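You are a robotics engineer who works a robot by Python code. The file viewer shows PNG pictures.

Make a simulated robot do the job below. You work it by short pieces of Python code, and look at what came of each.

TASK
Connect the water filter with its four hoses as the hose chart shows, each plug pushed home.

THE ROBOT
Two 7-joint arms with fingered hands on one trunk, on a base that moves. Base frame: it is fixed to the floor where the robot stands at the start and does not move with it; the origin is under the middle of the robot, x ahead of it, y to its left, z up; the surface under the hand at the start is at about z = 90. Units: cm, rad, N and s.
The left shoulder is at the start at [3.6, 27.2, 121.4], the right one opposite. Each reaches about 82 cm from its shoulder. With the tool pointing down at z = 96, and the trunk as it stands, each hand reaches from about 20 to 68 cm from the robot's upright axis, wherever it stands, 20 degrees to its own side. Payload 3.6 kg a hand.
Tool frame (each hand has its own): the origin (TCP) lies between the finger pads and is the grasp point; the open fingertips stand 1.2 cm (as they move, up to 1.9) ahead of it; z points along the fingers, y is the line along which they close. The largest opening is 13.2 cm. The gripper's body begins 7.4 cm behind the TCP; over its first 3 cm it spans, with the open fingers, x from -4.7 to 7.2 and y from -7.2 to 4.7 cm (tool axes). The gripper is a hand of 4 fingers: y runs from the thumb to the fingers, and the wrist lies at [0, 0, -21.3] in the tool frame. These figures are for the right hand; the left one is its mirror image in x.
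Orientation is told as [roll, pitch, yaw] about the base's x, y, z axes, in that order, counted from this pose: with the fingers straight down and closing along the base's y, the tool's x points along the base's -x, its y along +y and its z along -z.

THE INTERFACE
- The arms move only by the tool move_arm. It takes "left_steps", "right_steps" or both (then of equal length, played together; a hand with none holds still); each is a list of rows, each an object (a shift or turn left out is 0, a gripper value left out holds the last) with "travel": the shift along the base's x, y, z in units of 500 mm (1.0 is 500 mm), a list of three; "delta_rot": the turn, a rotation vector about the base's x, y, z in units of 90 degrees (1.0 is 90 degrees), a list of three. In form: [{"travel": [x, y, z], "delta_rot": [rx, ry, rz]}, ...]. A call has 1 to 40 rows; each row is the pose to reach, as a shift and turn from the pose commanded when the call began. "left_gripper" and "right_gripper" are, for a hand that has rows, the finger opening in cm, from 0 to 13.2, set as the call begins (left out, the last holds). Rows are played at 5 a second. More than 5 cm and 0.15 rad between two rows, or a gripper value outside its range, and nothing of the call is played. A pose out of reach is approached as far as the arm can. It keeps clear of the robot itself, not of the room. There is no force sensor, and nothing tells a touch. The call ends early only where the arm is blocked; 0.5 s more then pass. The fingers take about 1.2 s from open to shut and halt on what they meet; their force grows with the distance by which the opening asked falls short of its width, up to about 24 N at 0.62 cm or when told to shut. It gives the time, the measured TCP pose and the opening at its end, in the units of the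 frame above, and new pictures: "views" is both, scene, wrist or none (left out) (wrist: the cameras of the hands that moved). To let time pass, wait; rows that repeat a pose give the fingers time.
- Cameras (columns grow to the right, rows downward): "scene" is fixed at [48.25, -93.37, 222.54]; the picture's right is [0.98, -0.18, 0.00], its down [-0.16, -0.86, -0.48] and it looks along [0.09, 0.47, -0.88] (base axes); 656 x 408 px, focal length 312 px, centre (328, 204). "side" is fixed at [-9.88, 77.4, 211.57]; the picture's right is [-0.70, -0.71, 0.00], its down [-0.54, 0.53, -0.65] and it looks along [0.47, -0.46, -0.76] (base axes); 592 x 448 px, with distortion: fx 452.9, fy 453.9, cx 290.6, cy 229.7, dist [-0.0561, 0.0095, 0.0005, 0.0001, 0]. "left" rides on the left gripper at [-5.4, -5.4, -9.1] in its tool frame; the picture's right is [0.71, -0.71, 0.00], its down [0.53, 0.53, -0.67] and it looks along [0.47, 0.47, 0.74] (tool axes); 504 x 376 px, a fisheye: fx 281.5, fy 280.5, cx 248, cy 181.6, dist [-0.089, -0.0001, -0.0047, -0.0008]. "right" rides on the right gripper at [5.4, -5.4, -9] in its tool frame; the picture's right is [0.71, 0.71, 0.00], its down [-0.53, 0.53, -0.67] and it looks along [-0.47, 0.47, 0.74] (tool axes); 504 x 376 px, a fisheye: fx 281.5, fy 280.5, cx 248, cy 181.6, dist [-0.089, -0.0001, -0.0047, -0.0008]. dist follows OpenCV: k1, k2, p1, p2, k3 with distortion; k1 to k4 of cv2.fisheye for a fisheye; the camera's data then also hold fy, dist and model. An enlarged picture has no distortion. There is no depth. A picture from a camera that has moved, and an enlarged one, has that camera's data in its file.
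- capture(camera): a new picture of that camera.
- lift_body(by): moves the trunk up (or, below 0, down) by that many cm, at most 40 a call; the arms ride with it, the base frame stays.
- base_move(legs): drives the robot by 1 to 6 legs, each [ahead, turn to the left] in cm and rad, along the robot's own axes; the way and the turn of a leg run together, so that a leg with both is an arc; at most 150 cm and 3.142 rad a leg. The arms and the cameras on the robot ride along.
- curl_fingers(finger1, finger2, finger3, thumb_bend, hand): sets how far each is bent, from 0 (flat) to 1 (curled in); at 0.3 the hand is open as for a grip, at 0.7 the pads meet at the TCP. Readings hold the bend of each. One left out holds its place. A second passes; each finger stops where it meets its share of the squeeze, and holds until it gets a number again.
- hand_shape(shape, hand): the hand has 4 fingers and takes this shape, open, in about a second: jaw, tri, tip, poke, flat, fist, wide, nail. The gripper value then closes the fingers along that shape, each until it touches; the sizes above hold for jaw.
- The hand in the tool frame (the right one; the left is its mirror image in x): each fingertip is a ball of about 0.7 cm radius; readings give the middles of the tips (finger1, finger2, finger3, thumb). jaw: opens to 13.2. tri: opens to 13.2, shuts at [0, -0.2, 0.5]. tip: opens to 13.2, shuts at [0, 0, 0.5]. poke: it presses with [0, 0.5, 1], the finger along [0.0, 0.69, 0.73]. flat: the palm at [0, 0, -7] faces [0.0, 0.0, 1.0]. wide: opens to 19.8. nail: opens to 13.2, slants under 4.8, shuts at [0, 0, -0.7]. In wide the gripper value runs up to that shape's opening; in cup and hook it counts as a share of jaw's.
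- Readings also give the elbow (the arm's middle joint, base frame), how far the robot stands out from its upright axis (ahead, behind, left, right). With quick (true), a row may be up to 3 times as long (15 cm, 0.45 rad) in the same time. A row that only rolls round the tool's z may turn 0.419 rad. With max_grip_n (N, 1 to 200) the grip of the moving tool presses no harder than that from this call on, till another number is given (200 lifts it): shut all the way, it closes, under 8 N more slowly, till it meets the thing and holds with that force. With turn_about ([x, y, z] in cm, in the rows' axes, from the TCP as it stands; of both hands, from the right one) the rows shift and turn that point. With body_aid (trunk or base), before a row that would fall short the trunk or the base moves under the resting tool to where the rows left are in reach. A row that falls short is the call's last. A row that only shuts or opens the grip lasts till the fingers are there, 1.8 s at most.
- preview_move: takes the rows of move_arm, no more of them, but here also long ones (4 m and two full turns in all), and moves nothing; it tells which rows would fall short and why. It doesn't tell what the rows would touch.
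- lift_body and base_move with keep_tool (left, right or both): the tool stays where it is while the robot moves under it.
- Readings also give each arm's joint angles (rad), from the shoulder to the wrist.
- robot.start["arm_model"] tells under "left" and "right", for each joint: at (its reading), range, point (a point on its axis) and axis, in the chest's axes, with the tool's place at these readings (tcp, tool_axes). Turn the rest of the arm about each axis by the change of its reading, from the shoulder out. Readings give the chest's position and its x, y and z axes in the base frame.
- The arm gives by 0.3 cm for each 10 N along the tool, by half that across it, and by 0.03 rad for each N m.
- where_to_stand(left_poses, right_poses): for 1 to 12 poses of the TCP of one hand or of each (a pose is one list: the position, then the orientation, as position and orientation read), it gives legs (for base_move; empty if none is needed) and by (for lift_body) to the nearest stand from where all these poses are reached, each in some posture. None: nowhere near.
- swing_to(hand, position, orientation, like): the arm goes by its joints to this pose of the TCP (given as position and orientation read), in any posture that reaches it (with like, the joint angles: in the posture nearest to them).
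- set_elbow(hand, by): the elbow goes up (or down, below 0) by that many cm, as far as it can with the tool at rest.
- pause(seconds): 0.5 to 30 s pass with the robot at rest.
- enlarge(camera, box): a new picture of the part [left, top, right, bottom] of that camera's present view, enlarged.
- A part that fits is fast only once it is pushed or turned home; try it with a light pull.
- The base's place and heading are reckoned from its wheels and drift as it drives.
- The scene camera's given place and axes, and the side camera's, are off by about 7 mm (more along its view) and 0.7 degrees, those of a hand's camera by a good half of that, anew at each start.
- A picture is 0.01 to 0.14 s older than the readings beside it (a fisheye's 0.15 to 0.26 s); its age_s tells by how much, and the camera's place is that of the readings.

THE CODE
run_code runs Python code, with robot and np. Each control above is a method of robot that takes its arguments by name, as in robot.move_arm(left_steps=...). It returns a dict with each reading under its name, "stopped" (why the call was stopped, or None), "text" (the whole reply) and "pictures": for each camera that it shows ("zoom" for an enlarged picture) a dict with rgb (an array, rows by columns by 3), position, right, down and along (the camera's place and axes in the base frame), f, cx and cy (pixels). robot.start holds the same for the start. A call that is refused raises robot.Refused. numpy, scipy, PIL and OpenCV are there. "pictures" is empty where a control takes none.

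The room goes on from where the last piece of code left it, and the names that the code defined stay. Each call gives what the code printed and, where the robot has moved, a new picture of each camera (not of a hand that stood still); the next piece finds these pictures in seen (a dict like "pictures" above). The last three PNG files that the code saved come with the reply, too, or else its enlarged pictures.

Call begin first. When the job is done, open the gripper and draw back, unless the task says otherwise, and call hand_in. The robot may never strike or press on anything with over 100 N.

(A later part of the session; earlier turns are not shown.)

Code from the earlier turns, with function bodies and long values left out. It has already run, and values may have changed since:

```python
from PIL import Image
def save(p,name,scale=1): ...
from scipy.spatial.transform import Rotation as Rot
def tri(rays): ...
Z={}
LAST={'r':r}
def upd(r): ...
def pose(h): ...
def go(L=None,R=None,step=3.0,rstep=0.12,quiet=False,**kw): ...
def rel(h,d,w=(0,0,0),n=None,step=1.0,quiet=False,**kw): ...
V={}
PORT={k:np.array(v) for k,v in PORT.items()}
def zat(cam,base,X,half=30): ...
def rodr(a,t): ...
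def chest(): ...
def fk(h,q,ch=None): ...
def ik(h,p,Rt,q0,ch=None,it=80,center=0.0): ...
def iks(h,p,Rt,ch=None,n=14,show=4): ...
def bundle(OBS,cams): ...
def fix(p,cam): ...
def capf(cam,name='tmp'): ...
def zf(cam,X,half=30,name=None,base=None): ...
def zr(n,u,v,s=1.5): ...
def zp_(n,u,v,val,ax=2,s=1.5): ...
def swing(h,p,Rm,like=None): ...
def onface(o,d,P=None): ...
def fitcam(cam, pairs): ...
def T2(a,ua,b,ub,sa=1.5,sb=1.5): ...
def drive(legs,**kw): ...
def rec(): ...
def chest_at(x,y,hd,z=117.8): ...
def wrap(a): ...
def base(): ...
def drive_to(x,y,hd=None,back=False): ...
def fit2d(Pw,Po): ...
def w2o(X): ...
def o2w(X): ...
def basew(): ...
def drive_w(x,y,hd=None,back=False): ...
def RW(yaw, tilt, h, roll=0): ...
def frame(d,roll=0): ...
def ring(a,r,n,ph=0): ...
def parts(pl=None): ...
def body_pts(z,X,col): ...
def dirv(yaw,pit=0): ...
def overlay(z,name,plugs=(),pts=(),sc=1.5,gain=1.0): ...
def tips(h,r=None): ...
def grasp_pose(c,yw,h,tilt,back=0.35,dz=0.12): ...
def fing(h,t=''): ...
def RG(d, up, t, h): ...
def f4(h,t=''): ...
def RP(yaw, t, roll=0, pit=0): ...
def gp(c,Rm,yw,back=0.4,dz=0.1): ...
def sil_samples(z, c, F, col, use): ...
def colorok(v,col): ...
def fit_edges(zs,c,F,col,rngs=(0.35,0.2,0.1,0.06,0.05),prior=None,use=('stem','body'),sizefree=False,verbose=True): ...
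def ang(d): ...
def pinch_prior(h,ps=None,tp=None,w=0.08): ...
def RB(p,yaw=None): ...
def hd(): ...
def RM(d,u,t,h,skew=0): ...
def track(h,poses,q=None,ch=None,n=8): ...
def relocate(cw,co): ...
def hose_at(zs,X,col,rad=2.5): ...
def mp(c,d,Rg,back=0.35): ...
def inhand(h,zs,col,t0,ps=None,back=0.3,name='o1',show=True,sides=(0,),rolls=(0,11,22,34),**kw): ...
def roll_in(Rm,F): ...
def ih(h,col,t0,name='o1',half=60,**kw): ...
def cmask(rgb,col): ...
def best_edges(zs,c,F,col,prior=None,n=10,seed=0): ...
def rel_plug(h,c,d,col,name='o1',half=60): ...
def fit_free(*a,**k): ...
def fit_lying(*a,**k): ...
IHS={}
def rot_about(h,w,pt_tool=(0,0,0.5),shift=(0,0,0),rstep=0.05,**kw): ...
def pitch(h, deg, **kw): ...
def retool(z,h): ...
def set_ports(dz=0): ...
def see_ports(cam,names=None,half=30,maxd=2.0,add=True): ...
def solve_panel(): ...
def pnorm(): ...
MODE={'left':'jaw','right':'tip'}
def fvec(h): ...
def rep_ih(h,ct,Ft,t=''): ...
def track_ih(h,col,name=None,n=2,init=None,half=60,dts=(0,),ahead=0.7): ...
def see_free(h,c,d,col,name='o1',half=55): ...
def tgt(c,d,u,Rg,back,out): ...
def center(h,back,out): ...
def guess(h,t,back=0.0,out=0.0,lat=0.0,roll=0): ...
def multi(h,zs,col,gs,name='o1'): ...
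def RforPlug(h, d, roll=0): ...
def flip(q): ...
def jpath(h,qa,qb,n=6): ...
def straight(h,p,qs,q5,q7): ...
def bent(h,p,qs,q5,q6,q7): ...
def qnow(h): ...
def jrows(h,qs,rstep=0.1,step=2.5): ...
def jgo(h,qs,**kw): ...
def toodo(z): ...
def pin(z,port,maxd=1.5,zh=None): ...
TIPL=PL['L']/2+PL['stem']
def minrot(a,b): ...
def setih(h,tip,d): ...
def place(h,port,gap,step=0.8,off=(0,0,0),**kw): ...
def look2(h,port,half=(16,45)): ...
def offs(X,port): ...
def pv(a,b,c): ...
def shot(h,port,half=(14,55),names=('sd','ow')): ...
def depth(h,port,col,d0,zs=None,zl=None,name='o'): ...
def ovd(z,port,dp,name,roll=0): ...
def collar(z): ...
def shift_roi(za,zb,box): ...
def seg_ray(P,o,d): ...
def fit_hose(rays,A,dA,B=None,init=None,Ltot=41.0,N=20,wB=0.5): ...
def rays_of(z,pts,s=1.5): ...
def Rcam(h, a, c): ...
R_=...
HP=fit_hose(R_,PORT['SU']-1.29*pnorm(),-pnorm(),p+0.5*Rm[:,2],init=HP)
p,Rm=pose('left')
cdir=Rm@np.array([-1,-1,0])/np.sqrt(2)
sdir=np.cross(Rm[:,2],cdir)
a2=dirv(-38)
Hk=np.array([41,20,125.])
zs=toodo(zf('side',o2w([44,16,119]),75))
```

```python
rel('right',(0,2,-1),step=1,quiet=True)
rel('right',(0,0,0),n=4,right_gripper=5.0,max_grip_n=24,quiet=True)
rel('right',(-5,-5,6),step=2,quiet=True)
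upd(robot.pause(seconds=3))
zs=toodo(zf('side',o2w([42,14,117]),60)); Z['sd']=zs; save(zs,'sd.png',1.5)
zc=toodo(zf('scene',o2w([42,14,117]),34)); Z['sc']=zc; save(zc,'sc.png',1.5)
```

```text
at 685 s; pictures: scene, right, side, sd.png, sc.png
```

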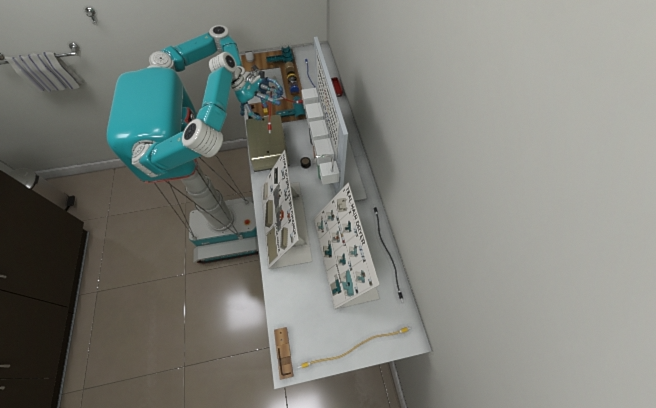

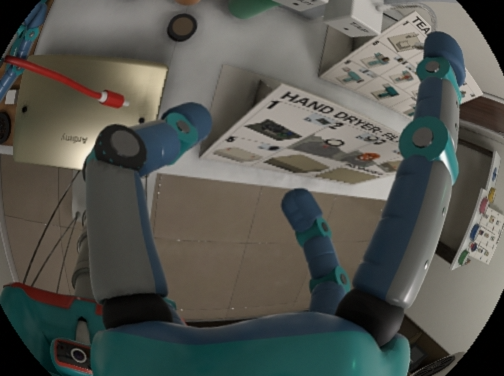

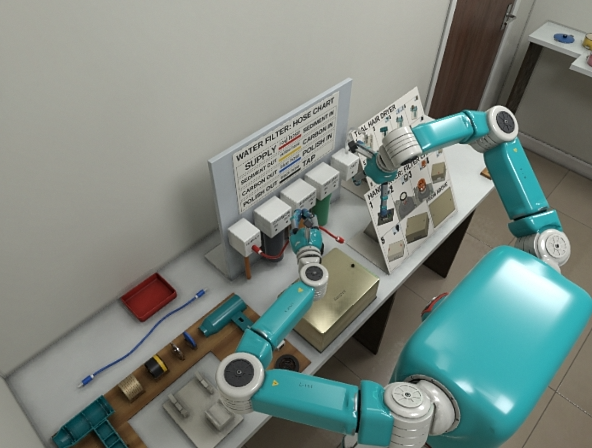

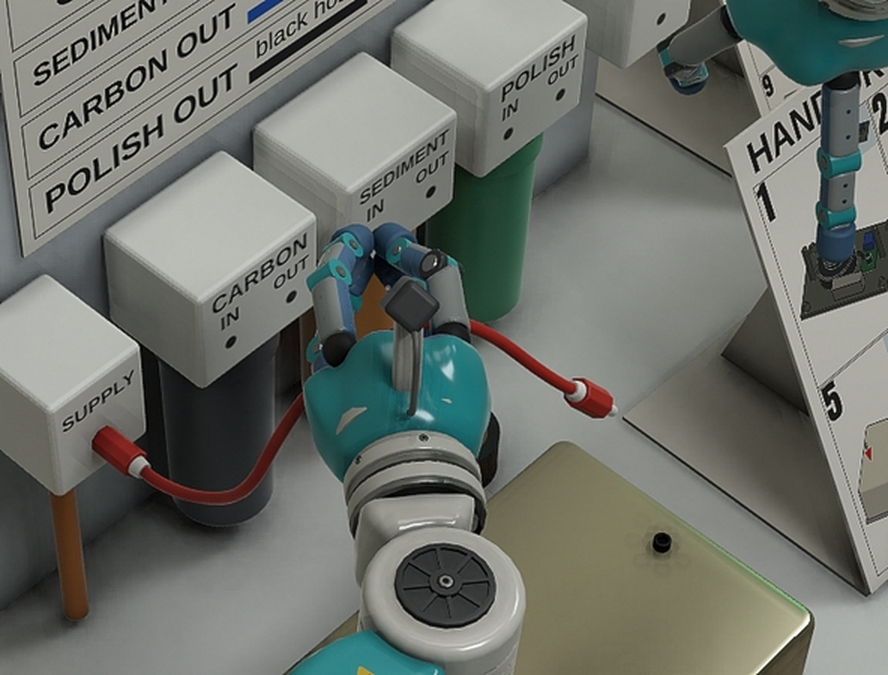

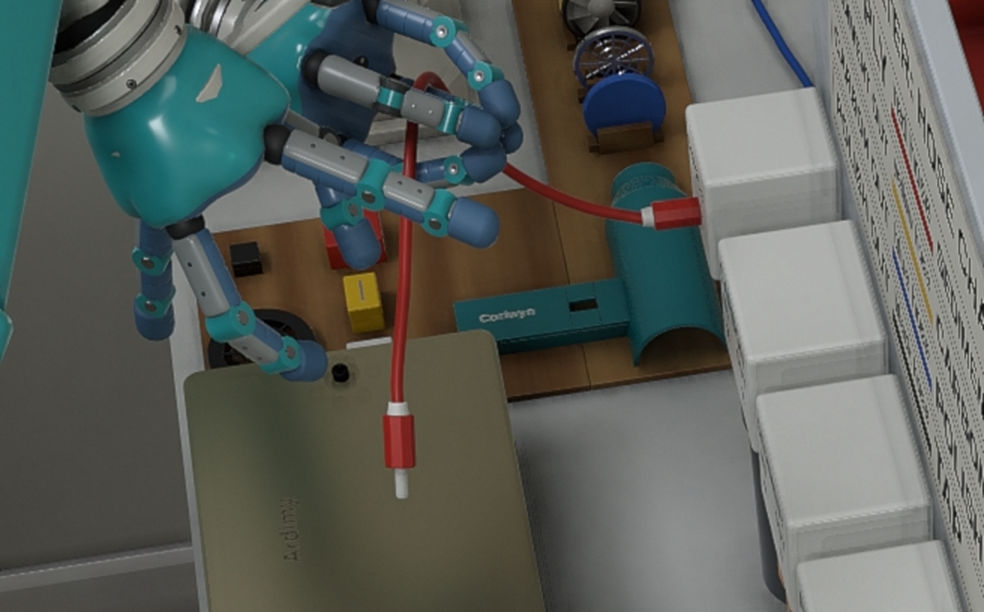

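```python
c=tri([zr('sd',595,398),zr('sc',399,440)]); tp=tri([zr('sd',616,412),zr('sc',402,497)]); rr=tri([zr('sd',573,387),zr('sc',398,403)]); print(c,tp,rr)
d=tp[0]-rr[0]; d/=np.linalg.norm(d); print(d,ang(d)); c=c[0]
zs=toodo(zf('side',o2w(c),12)); zc=toodo(zf('scene',o2w(c),8))
c2,F2=fit_free([zs,zc],c,d,'red'); c3,F3,inl=best_edges([zs,zc],c2,F2,'red',n=2); print(c3,F3[:,0],ang(F3[:,0]),inl)
overlay(zs,'o1',[(c3,F3)],sc=1); overlay(zc,'o2',[(c3,F3)],sc=1)
```

```text
(array([ 35.96,   9.34, 113.81]), [0.0985857328629195, 0.09858573286288799]) (array([ 35.66,   7.68, 111.52]), [0.029738529177126678, 0.02973852917713153]) (array([ 36.36,  10.54, 115.22]), [0.036410549112204364, 0.03641054911221041])
[-0.15 -0.6  -0.78] [-103.83  -51.54]
plug [ 36.01   9.45 113.66] dir [-0.05 -0.62 -0.79] af 1.414 L 2.549 rms 0.157
[ 36.05   9.5  113.7 ] [-0.13 -0.61 -0.78] [-101.75  -51.34] 131
at 685 s; pictures: o1.png, o2.png
```

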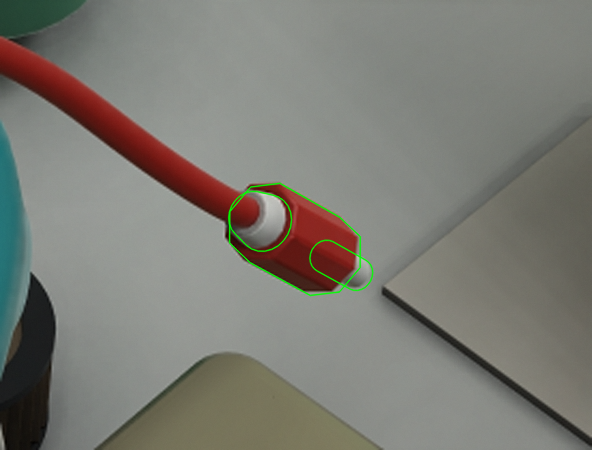

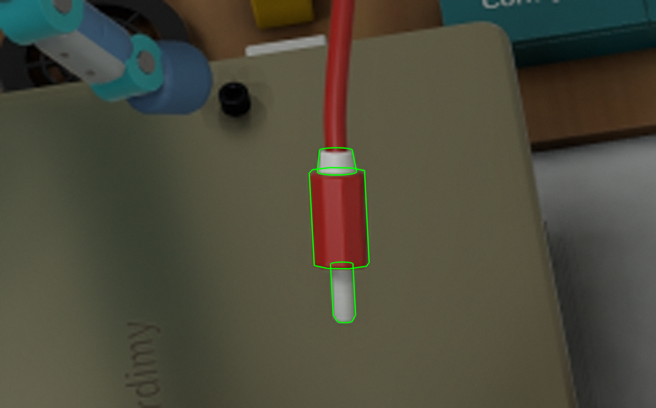

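```python
c=c3.copy(); d=F3[:,0].copy()
def perp(u,d): u=np.array(u,float); u=u-d*(u@d); return u/np.linalg.norm(u)
Ri=RG(pnorm(),[0,-1,0],80,'right'); pi_=PORT['SI']-8*pnorm()+[0,0,2]
for u in ([-0.4,-0.69,0.6],[-0.7,-0.5,0.5],[-0.9,-0.3,0.35]):
    u=perp(u,d); Rg=RG(d,u,42,'right'); print('u',u,'z',Rg[:,2]); pg=tgt(c,d,u,Rg,0.3,0.1)
    o=iks('right',pg,Rg)
    for q,_,_,_ in o[:3]:
        if q[5]<0: track('right',[(pg+[2,0,1],Rot.from_rotvec(0.5*Rot.from_matrix(Ri@Rg.T).as_rotvec()).as_matrix()@Rg),(pi_,Ri)],q=q)
```

```text
u [-0.4  -0.69  0.6 ] z [ 0.21  0.1  -0.97]
   right [ 1.89  0.7  -1.57  1.68  1.76 -1.22 -0.62] margin 0.77 elbow [ 21. -19. 140.] wrist [ 31.   7. 135.]
right [ 37.9   9.6 115.5] [ 1.95  0.68 -1.73  2.07  0.89 -1.26 -0.17] err 0.0 margin 0.42 elbow [ 21. -18. 141.] wrist [ 21.   8. 129.]
right [ 46.3   6.3 112. ] [ 1.6   0.64 -1.94  1.91 -0.22 -1.43 -0.13] err 0.0 margin 0.40 elbow [ 23. -21. 130.] wrist [ 25.   2. 112.]
u [-0.7  -0.5   0.51] z [ 0.44 -0.04 -0.9 ]
   right [ 1.99  0.64 -1.66  1.81  1.52 -1.25 -0.08] margin 0.68 elbow [ 20. -17. 142.] wrist [ 26.  10. 134.]
right [ 37.8   9.6 115.4] [ 2.04  0.56 -1.84  2.08  0.83 -1.39  0.12] err 0.0 margin 0.42 elbow [ 20. -14. 143.] wrist [ 20.  10. 126.]
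right [ 46.3   6.3 112. ] [ 1.69  0.6  -2.05  1.91 -0.17 -1.45 -0.02] err 0.0 margin 0.41 elbow [ 23. -19. 132.] wrist [ 25.   2. 112.]
u [-0.89 -0.28  0.37] z [ 0.57 -0.2  -0.79]
   right [ 2.08  0.51 -1.76  1.83  1.41 -1.35  0.32] margin 0.64 elbow [ 20. -12. 144.] wrist [ 23.  14. 131.]
   right [ 2.16  0.49 -1.84  1.83 -1.68  1.27 -2.81] margin 0.18 elbow [ 19. -11. 145.] wrist [ 23.  14. 131.]
right [ 37.7   9.8 115.4] [ 2.13  0.42 -1.95  2.05  0.84 -1.47  0.36] err 0.0 margin 0.45 elbow [ 20.  -9. 144.] wrist [ 18.  12. 124.]
right [ 46.3   6.3 112. ] [ 1.77  0.55 -2.15  1.9  -0.12 -1.46  0.08] err 0.0 margin 0.39 elbow [ 23. -17. 134.] wrist [ 25.   2. 112.]
at 685 s; pictures: none, as the robot has not moved
```

```python
u=perp([-0.6,-0.6,0.54],d); Rg=RG(d,u,42,'right'); pg=tgt(c,d,u,Rg,0.3,0.1)
r=go(R=((36,-12,136),None),step=3,quiet=True)
upd(robot.hand_shape(shape='jaw',hand='right')); MODE['right']='jaw'
rel('right',(0,0,0),n=3,right_gripper=4.4,quiet=True)
pp=np.array([36,-8,131.]); q,err,mar,P=ik('right',pp,Rg,[1.95,0.66,-1.6,1.75,1.6,-1.25,-0.3],center=0.2); print(q,err,mar)
jpath('right',qnow('right'),q,6)
```

```text
[ 2.09  1.2  -1.52  1.77  1.88 -1.47 -0.8 ] 6.323413840751177e-14 0.5134223880623383
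    [ 36.  -11.7 135.9] z [ 0.45 -0.21 -0.87] cam [0.86 0.38 0.35] wrist [ 26.  -7. 154.] elb [ 12. -31. 145.]
    [ 31.5   3.1 135.9] z [ 0.22  0.49 -0.84] cam [0.79 0.42 0.45] wrist [ 27.  -7. 154.] elb [ 12. -31. 145.]
    [ 29.1  12.3 145.6] z [ 0.09  0.93 -0.36] cam [0.88 0.1  0.47] wrist [ 27.  -8. 153.] elb [ 12. -31. 145.]
    [ 35.   12.  155.4] z [0.36 0.93 0.13] cam [ 0.92 -0.37  0.13] wrist [ 27.  -8. 153.] elb [ 12. -31. 145.]
    [ 44.6   5.  154.2] z [0.79 0.61 0.1 ] cam [ 0.59 -0.7  -0.39] wrist [ 28.  -8. 152.] elb [ 11. -31. 146.]
    [ 46.5  -2.8 142.3] z [ 0.87  0.25 -0.43] cam [-0.05 -0.82 -0.57] wrist [ 28.  -8. 151.] elb [ 11. -31. 146.]
    [ 36.  -8. 131.] z [ 0.36  0.02 -0.93] cam [-0.49 -0.84 -0.21] wrist [ 28.  -9. 151.] elb [ 11. -31. 146.]
at 690 s; pictures: scene, right, side
```

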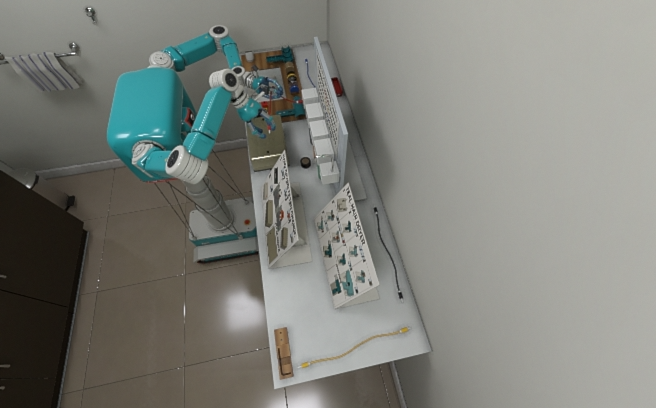

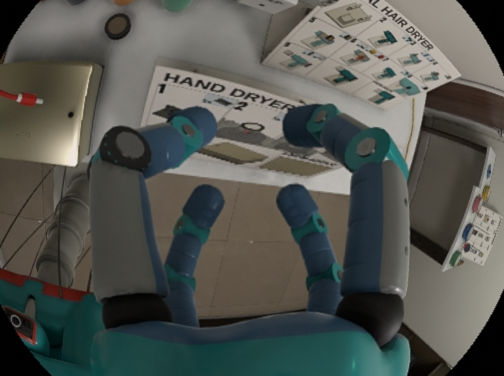

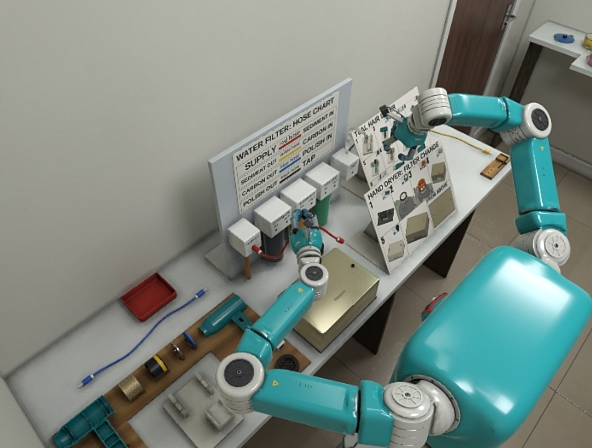

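```python
def swing2(h,p,Rm,q):
    try: return swing(h,p,Rm,like=q)
    except robot.Refused as e:
        print('direct refused'); q0=qnow(h)
        for f in (0.6,0.4,0.5):
            qm=q0+(np.array(q)-q0)*f; x,Rx=fk(h,qm)[:2]
            try: swing(h,x,Rx,like=qm); break
            except robot.Refused: print('mid refused',f)
        else: return None
        return swing(h,p,Rm,like=q)
r=swing2('right',pp,Rg,q)
```

```text
right [ 36.    -8.01 131.07] [-3.4, -20.7, 13.8] open 4.36 q [2.09, 1.2, -1.5, 1.77, 1.87, -1.48, -0.8] elb [11.0, -31.0, 146.0]
at 695 s; pictures: scene, right, side
```

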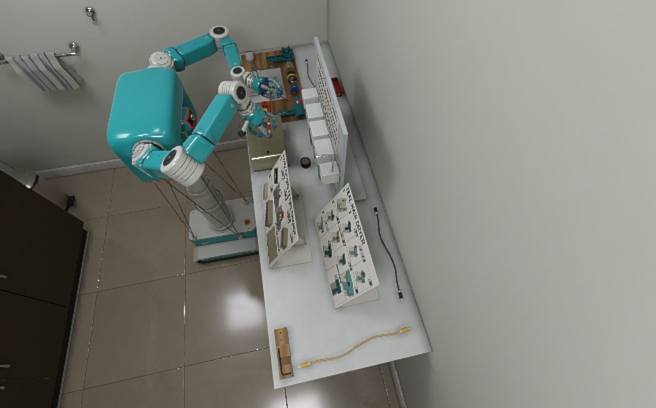

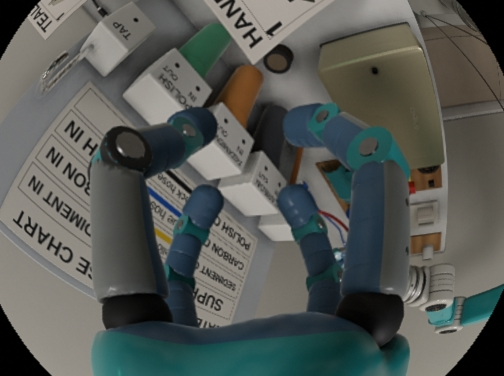

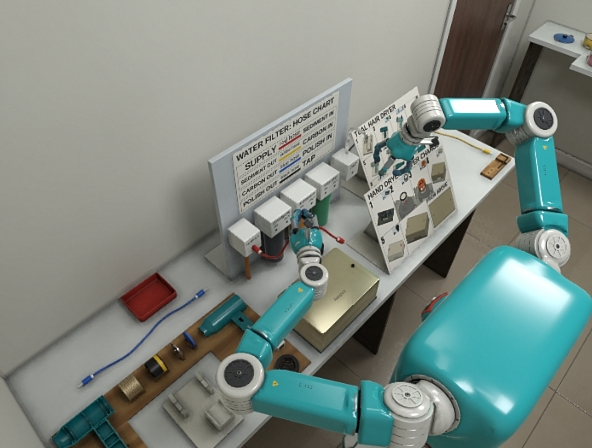

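```python
r=go(R=(pg+8*u+[0,-2,1],Rg),step=3,quiet=True)
r=go(R=(pg+3.5*u,Rg),step=1.5)
cm,Fm=see_free('right',c,d,'red'); print(cm,Fm[:,0],c,d)
```

```text
right [ 33.84   7.59 116.26] [-3.2, -20.6, 13.6] open 4.36 q [1.98, 0.77, -1.6, 1.89, 1.63, -1.24, -0.27] elb [19.0, -20.0, 143.0]
plug [ 36.07   9.64 113.7 ] dir [-0.21 -0.69 -0.69] af 1.450 L 2.550 rms 0.091
right mask tilt 33.3 side 0.0 | back -0.40 out 3.55 lat 0.06 | roll 10 tip [ 0.15 -0.06  4.84]
right edge 117 tilt 40.5 side 0.5 | back 0.04 out 3.67 lat 0.07 | roll 17 tip [-0.03  0.17  5.21]
[ 36.09   9.68 113.67] [-0.15 -0.62 -0.77] [ 36.05   9.5  113.7 ] [-0.13 -0.61 -0.78]
at 698 s; pictures: scene, right, side, o1.png
```

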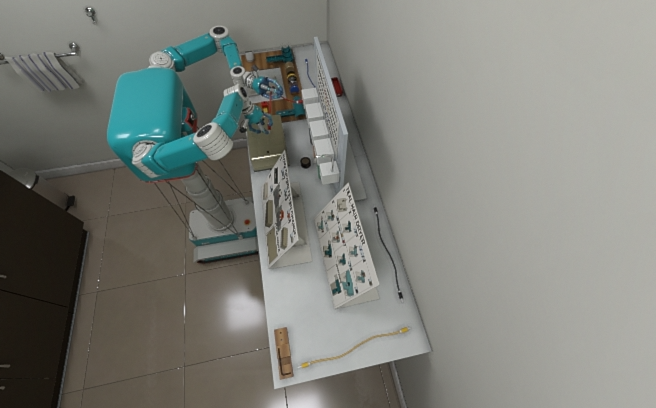

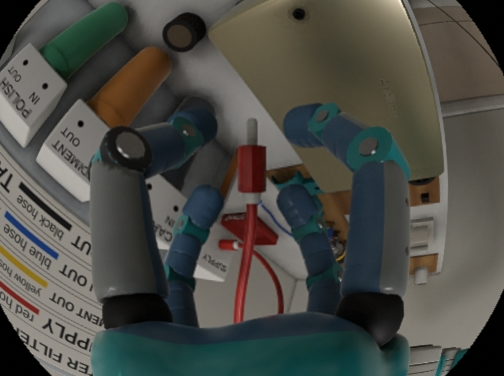

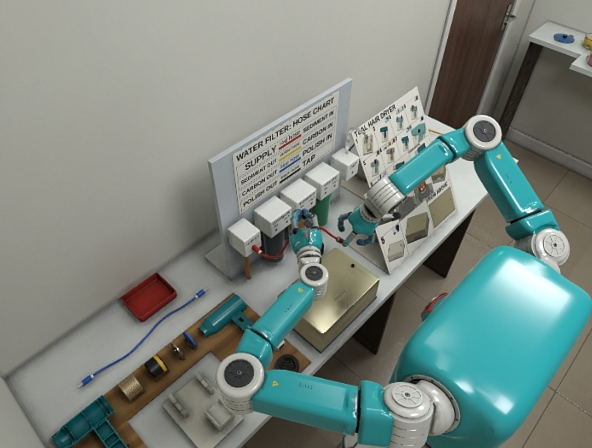

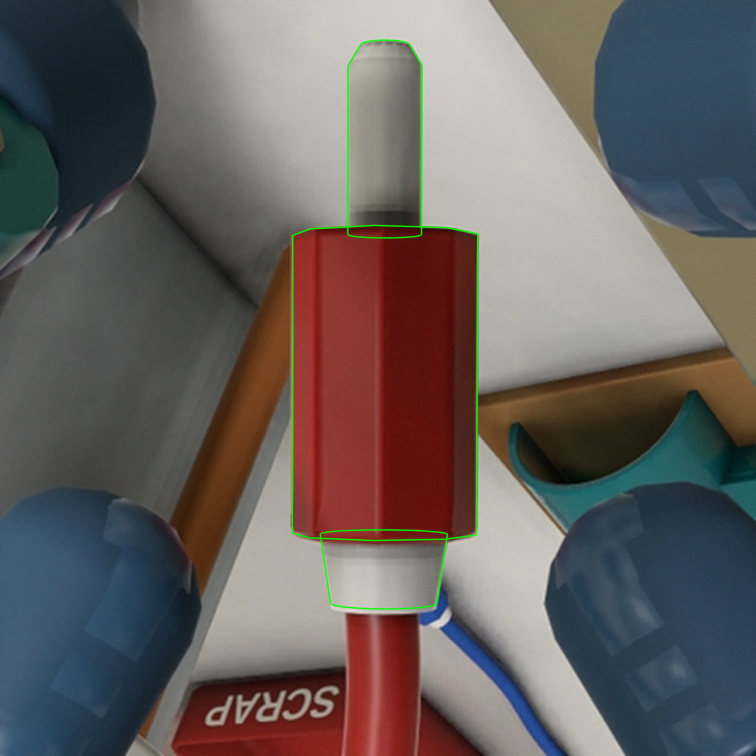

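```python
center('right',0.2,0.0)
cm,Fm=see_free('right',cm,Fm[:,0],'red')
e=center('right',0.2,0.0); print(e)
```

```text
plug [ 36.12   9.56 113.65] dir [-0.16 -0.58 -0.8 ] af 1.450 L 2.550 rms 0.067
right mask tilt 42.0 side 2.5 | back 0.20 out -0.06 lat -0.14 | roll 13 tip [ 1.65 -1.67  2.54]
right edge 94 tilt 40.9 side 0.4 | back 0.22 out 0.13 lat -0.09 | roll 8 tip [ 1.56 -1.66  2.66]
[ 0.11 -0.05 -0.  ]
at 702 s; pictures: scene, right, side, o1.png
```

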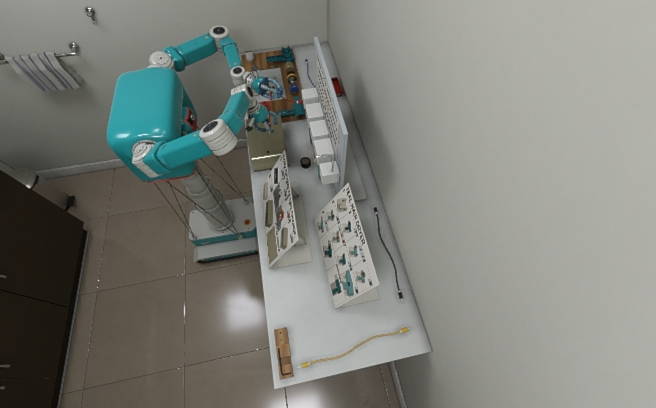

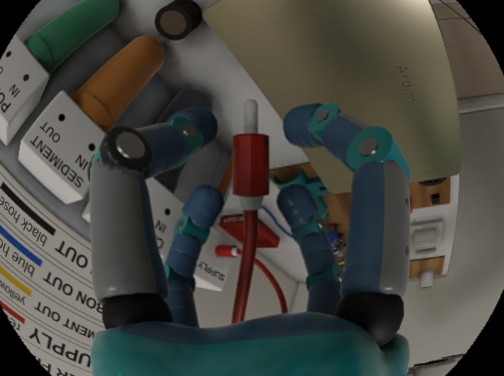

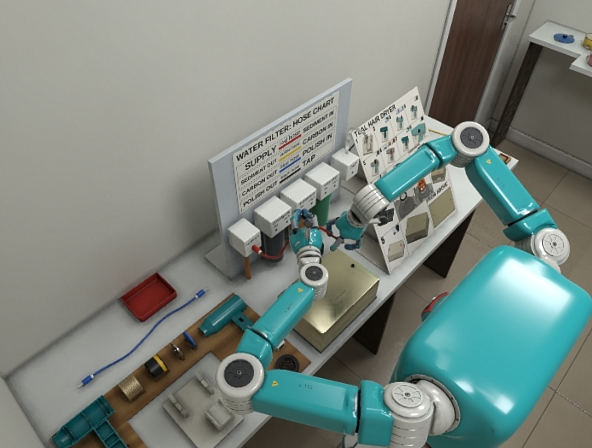

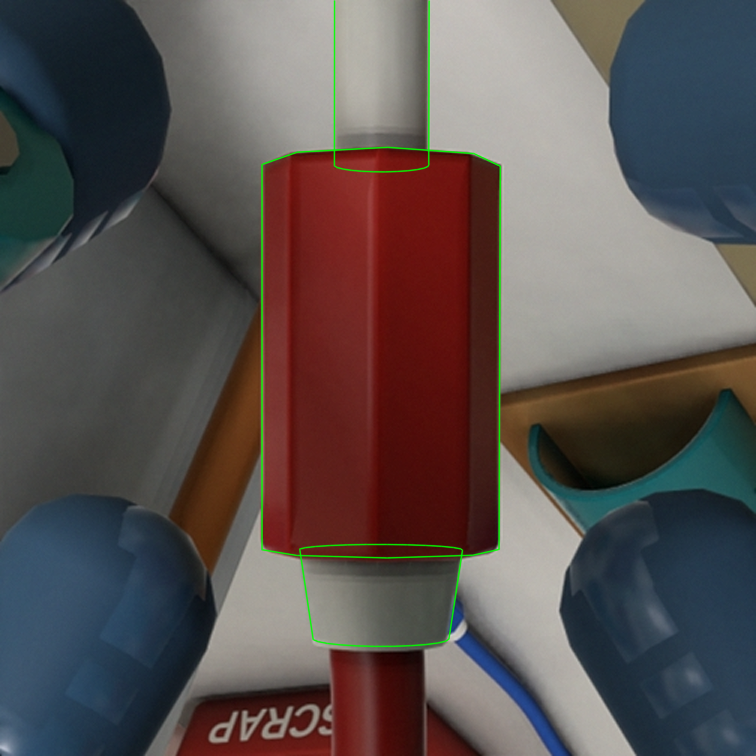

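```python
def close4(h,forces=(4,10,24),tag='g'):
    ims=[]
    for i,f in enumerate(forces):
        rel(h,(0,0,0),n=8 if i==0 else 4,quiet=True,max_grip_n=f,**{h+'_gripper':0}); f4(h,'%d N'%f)
        z=robot.enlarge(camera=h,box=[190,95,310,215])['pictures']['zoom']; ims.append(np.clip(np.array(z['rgb'])*1.4,0,255).astype(np.uint8))
    Image.fromarray(np.hstack(ims)).save(tag+'.png')
close4('right')
```

```text
4 N open 1.52 [0.63, 0.68, 0.68, 0.65] [[1.83, 0.01, 0.56], [0.04, 1.16, 0.54], [-0.94, 0.06, 0.49], [-0.06, -1.57, 0.52]]
10 N open 1.47 [0.64, 0.69, 0.7, 0.65] [[1.82, -0.01, 0.51], [0.0, 0.86, 0.45], [-0.76, 0.01, 0.37], [-0.01, -1.46, 0.51]]
24 N open 1.56 [0.64, 0.71, 0.71, 0.65] [[1.78, 0.0, 0.45], [0.0, 0.67, 0.38], [-0.63, -0.01, 0.24], [-0.05, -1.24, 0.44]]
at 707 s; pictures: scene, right, side, g.png
```

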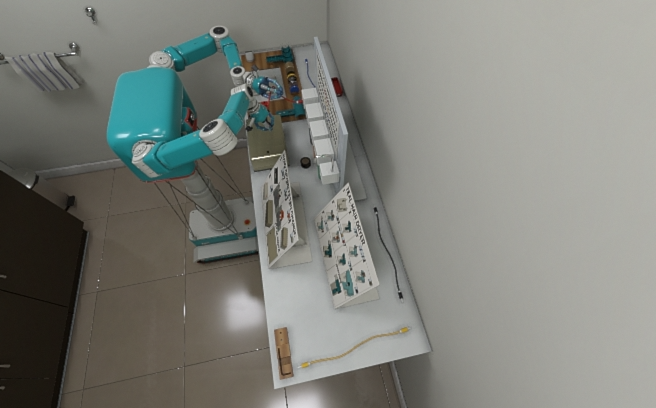

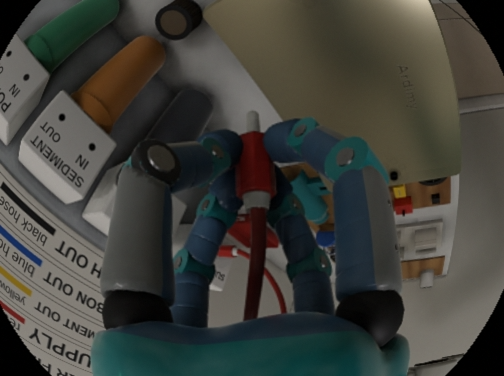

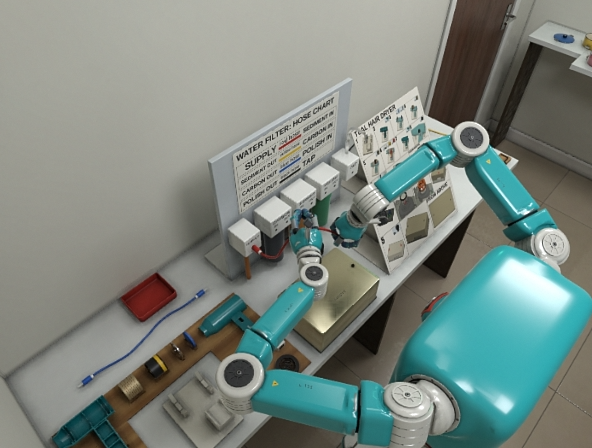

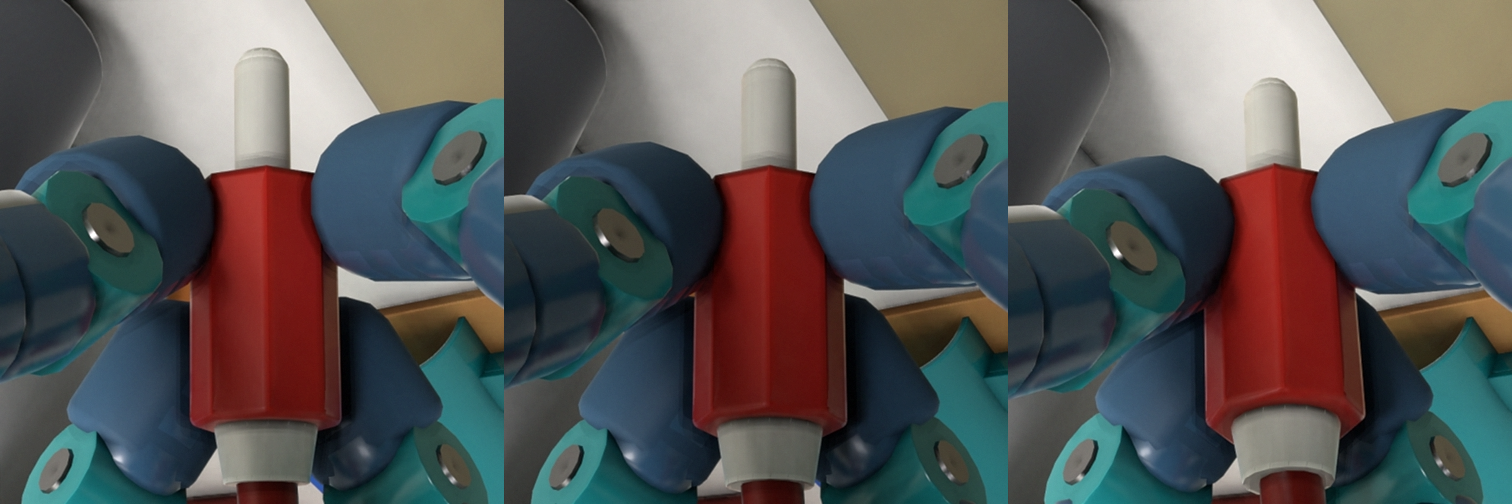

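```python
def watch(h,ts=(3,4,6),tag='g'):
    ims=[]
    for t in ts:
        upd(robot.pause(seconds=t)); f4(h,'t=%.0f'%LAST['r']['clock'])
        z=robot.enlarge(camera=h,box=[190,95,310,215])['pictures']['zoom']; ims.append(np.clip(np.array(z['rgb'])*1.4,0,255).astype(np.uint8))
    Image.fromarray(np.hstack(ims)).save(tag+'.png')
watch('right',(2,3,5))
```

```text
t=713 open 1.49 [0.63, 0.7, 0.72, 0.65] [[1.85, 0.0, 0.49], [0.0, 0.67, 0.38], [-0.52, -0.05, 0.18], [-0.02, -1.13, 0.25]]
t=716 open 1.49 [0.63, 0.7, 0.72, 0.65] [[1.85, 0.0, 0.49], [0.0, 0.67, 0.38], [-0.52, -0.05, 0.18], [-0.02, -1.13, 0.25]]
t=721 open 1.42 [0.63, 0.7, 0.72, 0.66] [[1.85, 0.0, 0.49], [0.0, 0.67, 0.38], [-0.52, -0.05, 0.18], [-0.02, -1.13, 0.38]]
at 721 s; pictures: scene, side, g.png
```

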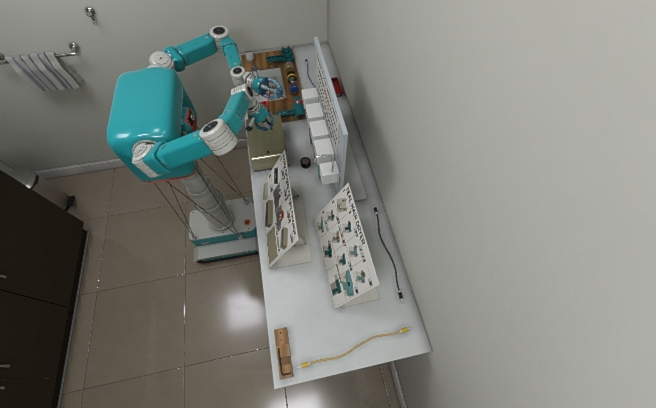

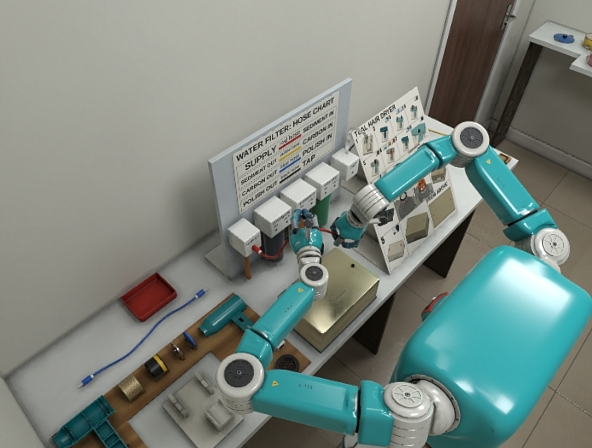

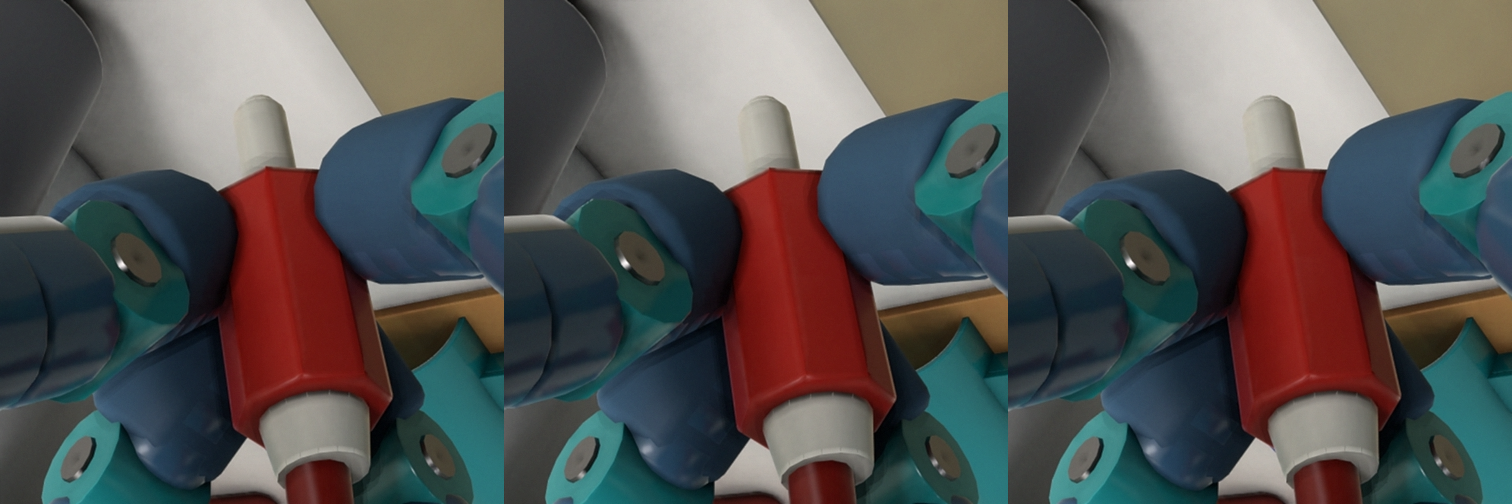

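```python
rel('left',(-1,1,-2),step=1,left_gripper=8.0,max_grip_n=24,quiet=True)
rel('left',-6*a2+[0,0,-5],step=1,quiet=True)
rel('left',np.array([-2,9,0]),step=1.5)
f4('right')
```

```text
left [ 35.11  31.9  118.12] [-90.0, -45.1, 51.6] open 8.0 q [0.82, 1.36, -1.07, 2.39, -0.53, -0.56, -2.05] elb [6.0, 71.0, 124.0]
 open 1.44 [0.62, 0.7, 0.73, 0.66] [[2.06, -0.08, 0.58], [0.0, 0.67, 0.38], [-0.4, 0.03, 0.08], [-0.01, -1.06, 0.27]]
at 726 s; pictures: scene, left, side
```

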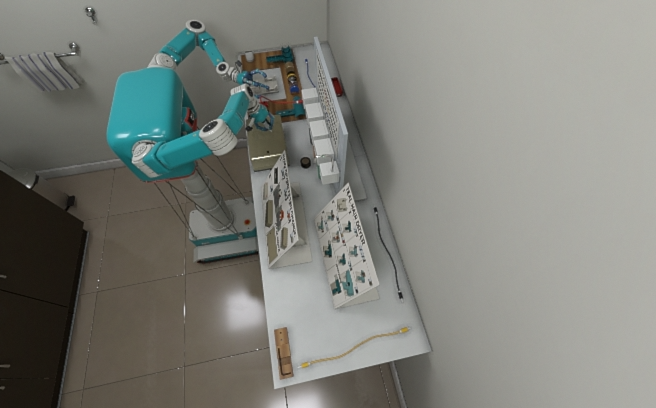

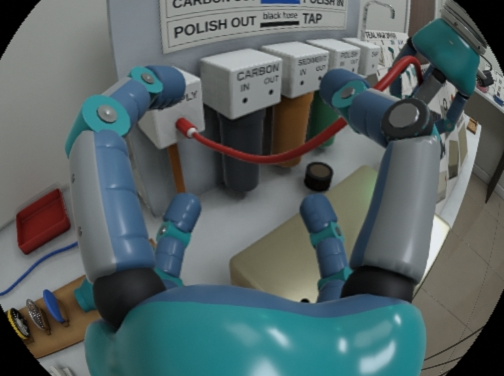

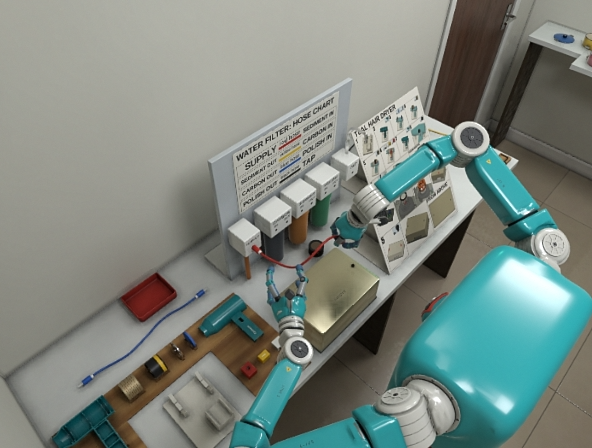

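```python
Ri=RG(pnorm(),[0,-1,0],80,'right')
r=go(R=(PORT['SI']-7*pnorm()+[0,0,0.5],Ri),step=1.5,rstep=0.1); f4('right')
IHS['right']=guess('right',80,0.0,-0.3,0.3)
def look2(h,port,half=(16,65),X=None):
    p,Rm=pose(h); ct,Ft=IHS[h]; cp=p+Rm@ct; near=np.linalg.norm(cp-PORT[port])<4.6
    X=(cp+PORT[port])/2-0.6*pnorm()
    zs,e=pin(toodo(zf('side',o2w(X),half[0])),port); Z['sd']=zs; save(zs,'sd.png',1.5); print('side',e)
    zl=retool(zf(h,X if near else cp+0.5*pnorm(),half[1]),h)
    zl,e=pin(zl,port,zh=None if near else retool(zf(h,PORT[port],30),h)); Z['ow']=zl; q=dict(zl); q['rgb']=np.clip(np.array(zl['rgb'])*1.3,0,255).astype(np.uint8); save(q,'ow.png',1.5); print('own',e)
    return zs,zl
zs,zl=look2('right','SI',(20,65))
```

```text
right [ 47.16   6.41 110.48] [-89.5, -45.1, 101.1] open 1.46 q [1.78, 0.49, -2.22, 1.84, -0.1, -1.45, 0.16] elb [23.0, -15.0, 134.0]
 open 1.46 [0.62, 0.7, 0.73, 0.66] [[2.06, -0.08, 0.58], [0.0, 0.67, 0.38], [-0.4, 0.03, 0.08], [-0.03, -0.91, 0.2]]
side [-0.01 -0.   -0.  ]
own [-0.07  0.1  -0.08]
at 729 s; pictures: scene, right, side, sd.png, ow.png
```

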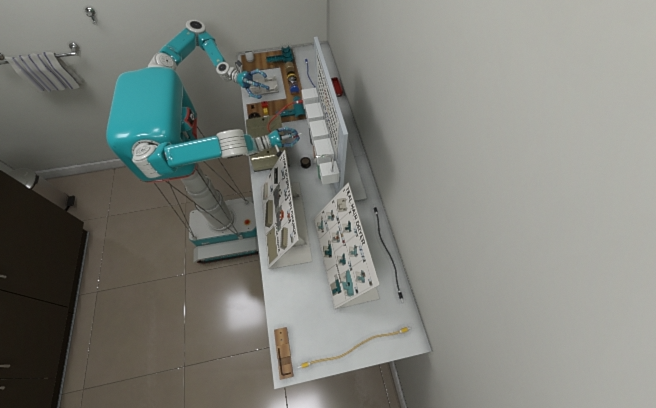

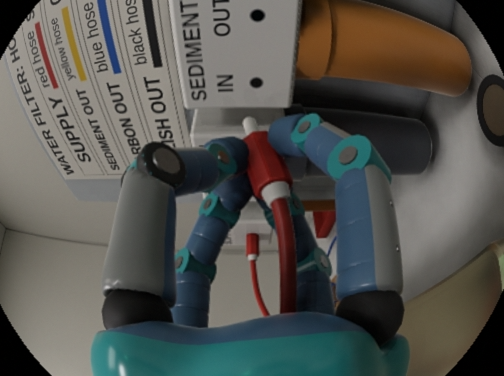

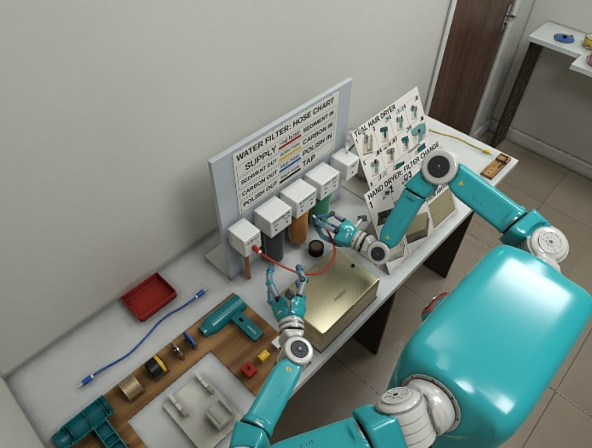

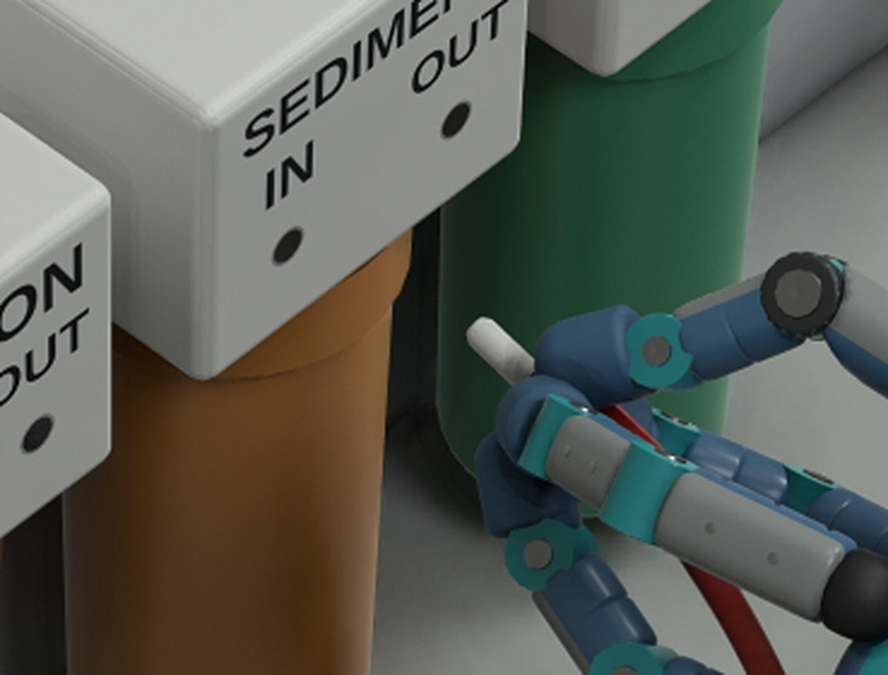

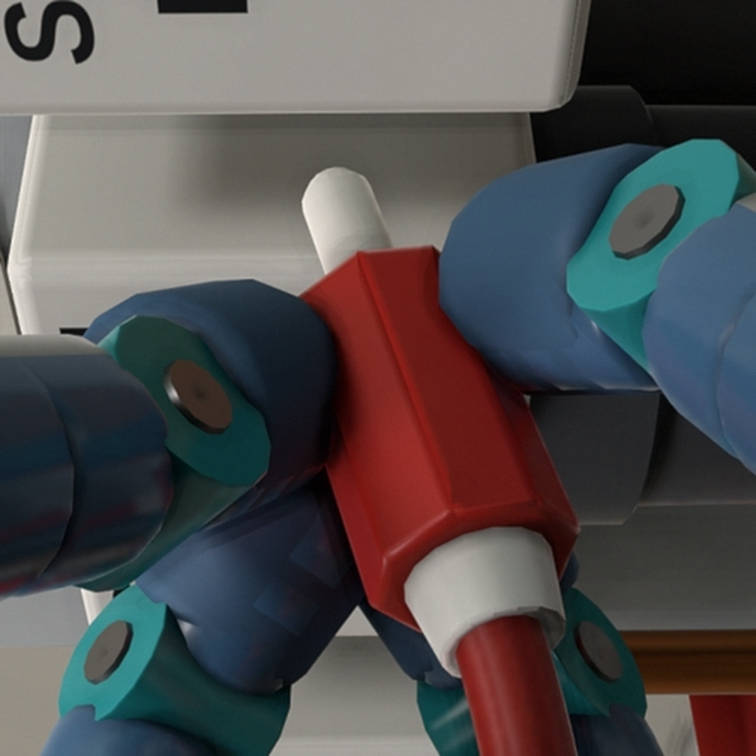

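```python
def from_clicks(tipS,tipO,rearO,rearS=None,nS='sd',nO='ow',Lr=4.68):
    tp=tri([zr(nS,*tipS),zr(nO,*tipO)]); 
    if rearS is not None: rr=tri([zr(nS,*rearS),zr(nO,*rearO)])[0]
    else:
        o,dd=zr(nO,*rearO); b=(tp[0]-o)@dd; h2=Lr**2-(np.linalg.norm(tp[0]-o)**2-b*b); rr=o+dd*(b-np.sqrt(max(h2,0)))
    d=tp[0]-rr; L_=np.linalg.norm(d); d/=L_; print('tip',tp[0],'miss %.2f'%tp[1][0],'dir',ang(d),'len %.2f'%L_); return tp[0],d
tp,d=from_clicks((481,331),(336,191),(508,652))
c,F,inl=best_edges([zs,zl],tp-2.85*d,frame(d),'red',n=3); print(c+TIPL*F[:,0],ang(F[:,0]),inl)
overlay(zs,'o1',[(c,F)],gain=1.3); overlay(zl,'o2',[(c,F)],gain=1.3)
p,Rm=pose('right'); rep_ih('right',Rm.T@(c-p),Rm.T@F)
```

```text
tip [ 49.95   5.87 110.48] miss 0.01 dir [-2.62 14.16] len 4.68
[ 50.05   5.89 110.52] [-0.22 13.63] 104
right  tilt 78.3 side -14.0 | back -0.56 out -0.59 lat 0.64 | roll 35 tip [ 0.72 -0.81  2.73]
at 729 s; pictures: o1.png, o2.png
```

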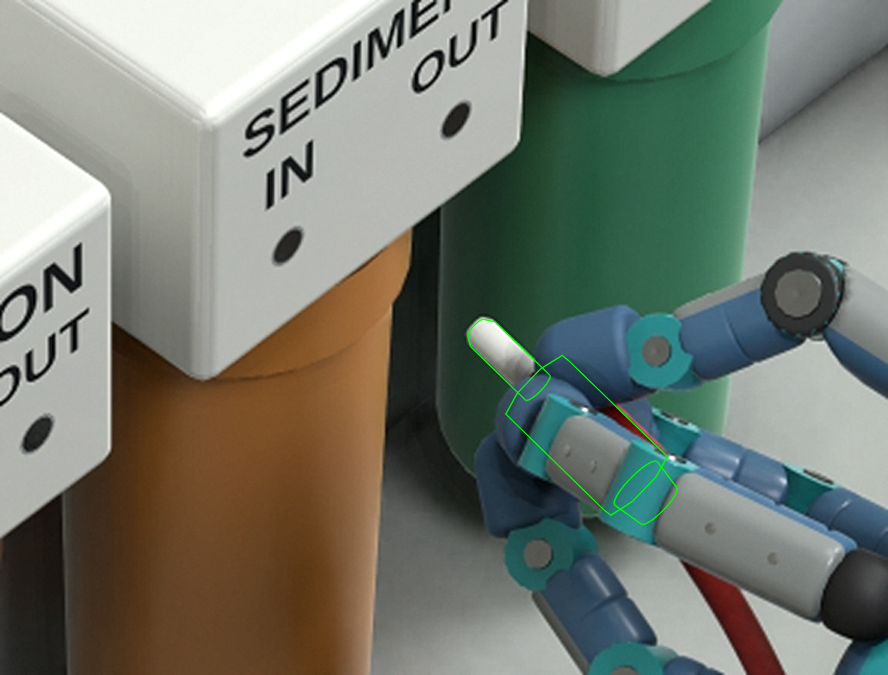

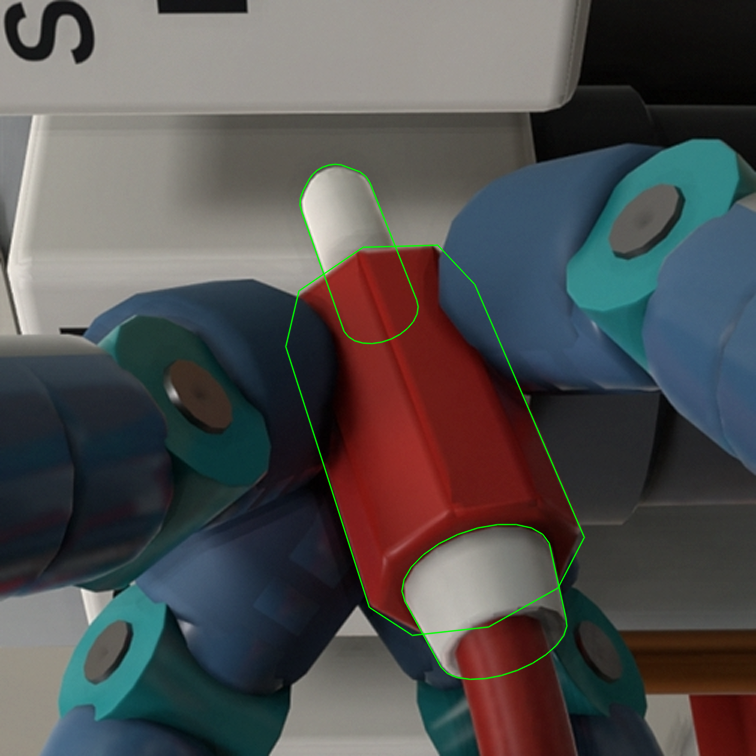

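```python
setih('right',c+TIPL*F[:,0],F[:,0])
place('right','SI',0.6,step=0.8)
zs,zl=look2('right','SI',(16,70)); f4('right')
def refit(h,port,col,zs,zl,n=3):
    p,Rm=pose(h); ct,Ft=IHS[h]
    c,F,inl=best_edges([z for z in (zs,zl) if z is not None],p+Rm@ct,Rm@Ft,col,n=n); IHS[h]=(Rm.T@(c-p),Rm.T@F)
    print('offs',offs(c+TIPL*F[:,0],port),'dir',ang(F[:,0])-ang(pnorm()),inl); rep_ih(h,*IHS[h])
    if zs is not None: overlay(zs,'o1',[(c,F)],gain=1.3)
    overlay(zl,'o2',[(c,F)],gain=1.3); return offs(c+TIPL*F[:,0],port)
of=refit('right','SI','red',zs,zl)
```

```text
right  tilt 78.3 side -14.0 | back -0.56 out -0.59 lat 0.64 | roll 2 tip [ 0.72 -0.81  2.73]
right [ 51.05   6.96 110.78] [-70.2, -45.9, 88.8] open 1.45 q [1.86, 0.55, -2.17, 1.74, 0.08, -1.06, 0.1] elb [23.0, -16.0, 137.0]
side [ 0.   -0.01  0.01]
own [-0.16  0.12 -0.21]
 open 1.45 [0.62, 0.7, 0.73, 0.66] [[2.06, -0.08, 0.58], [0.0, 0.67, 0.38], [-0.4, 0.03, 0.08], [-0.03, -0.91, 0.2]]
offs [-0.5   0.01  0.06] dir [0.01 0.66] 79
right  tilt 78.5 side -14.5 | back -0.68 out -0.59 lat 0.81 | roll 0 tip [ 0.81 -0.7   2.66]
at 731 s; pictures: scene, right, side, ow.png, o1.png, o2.png
```

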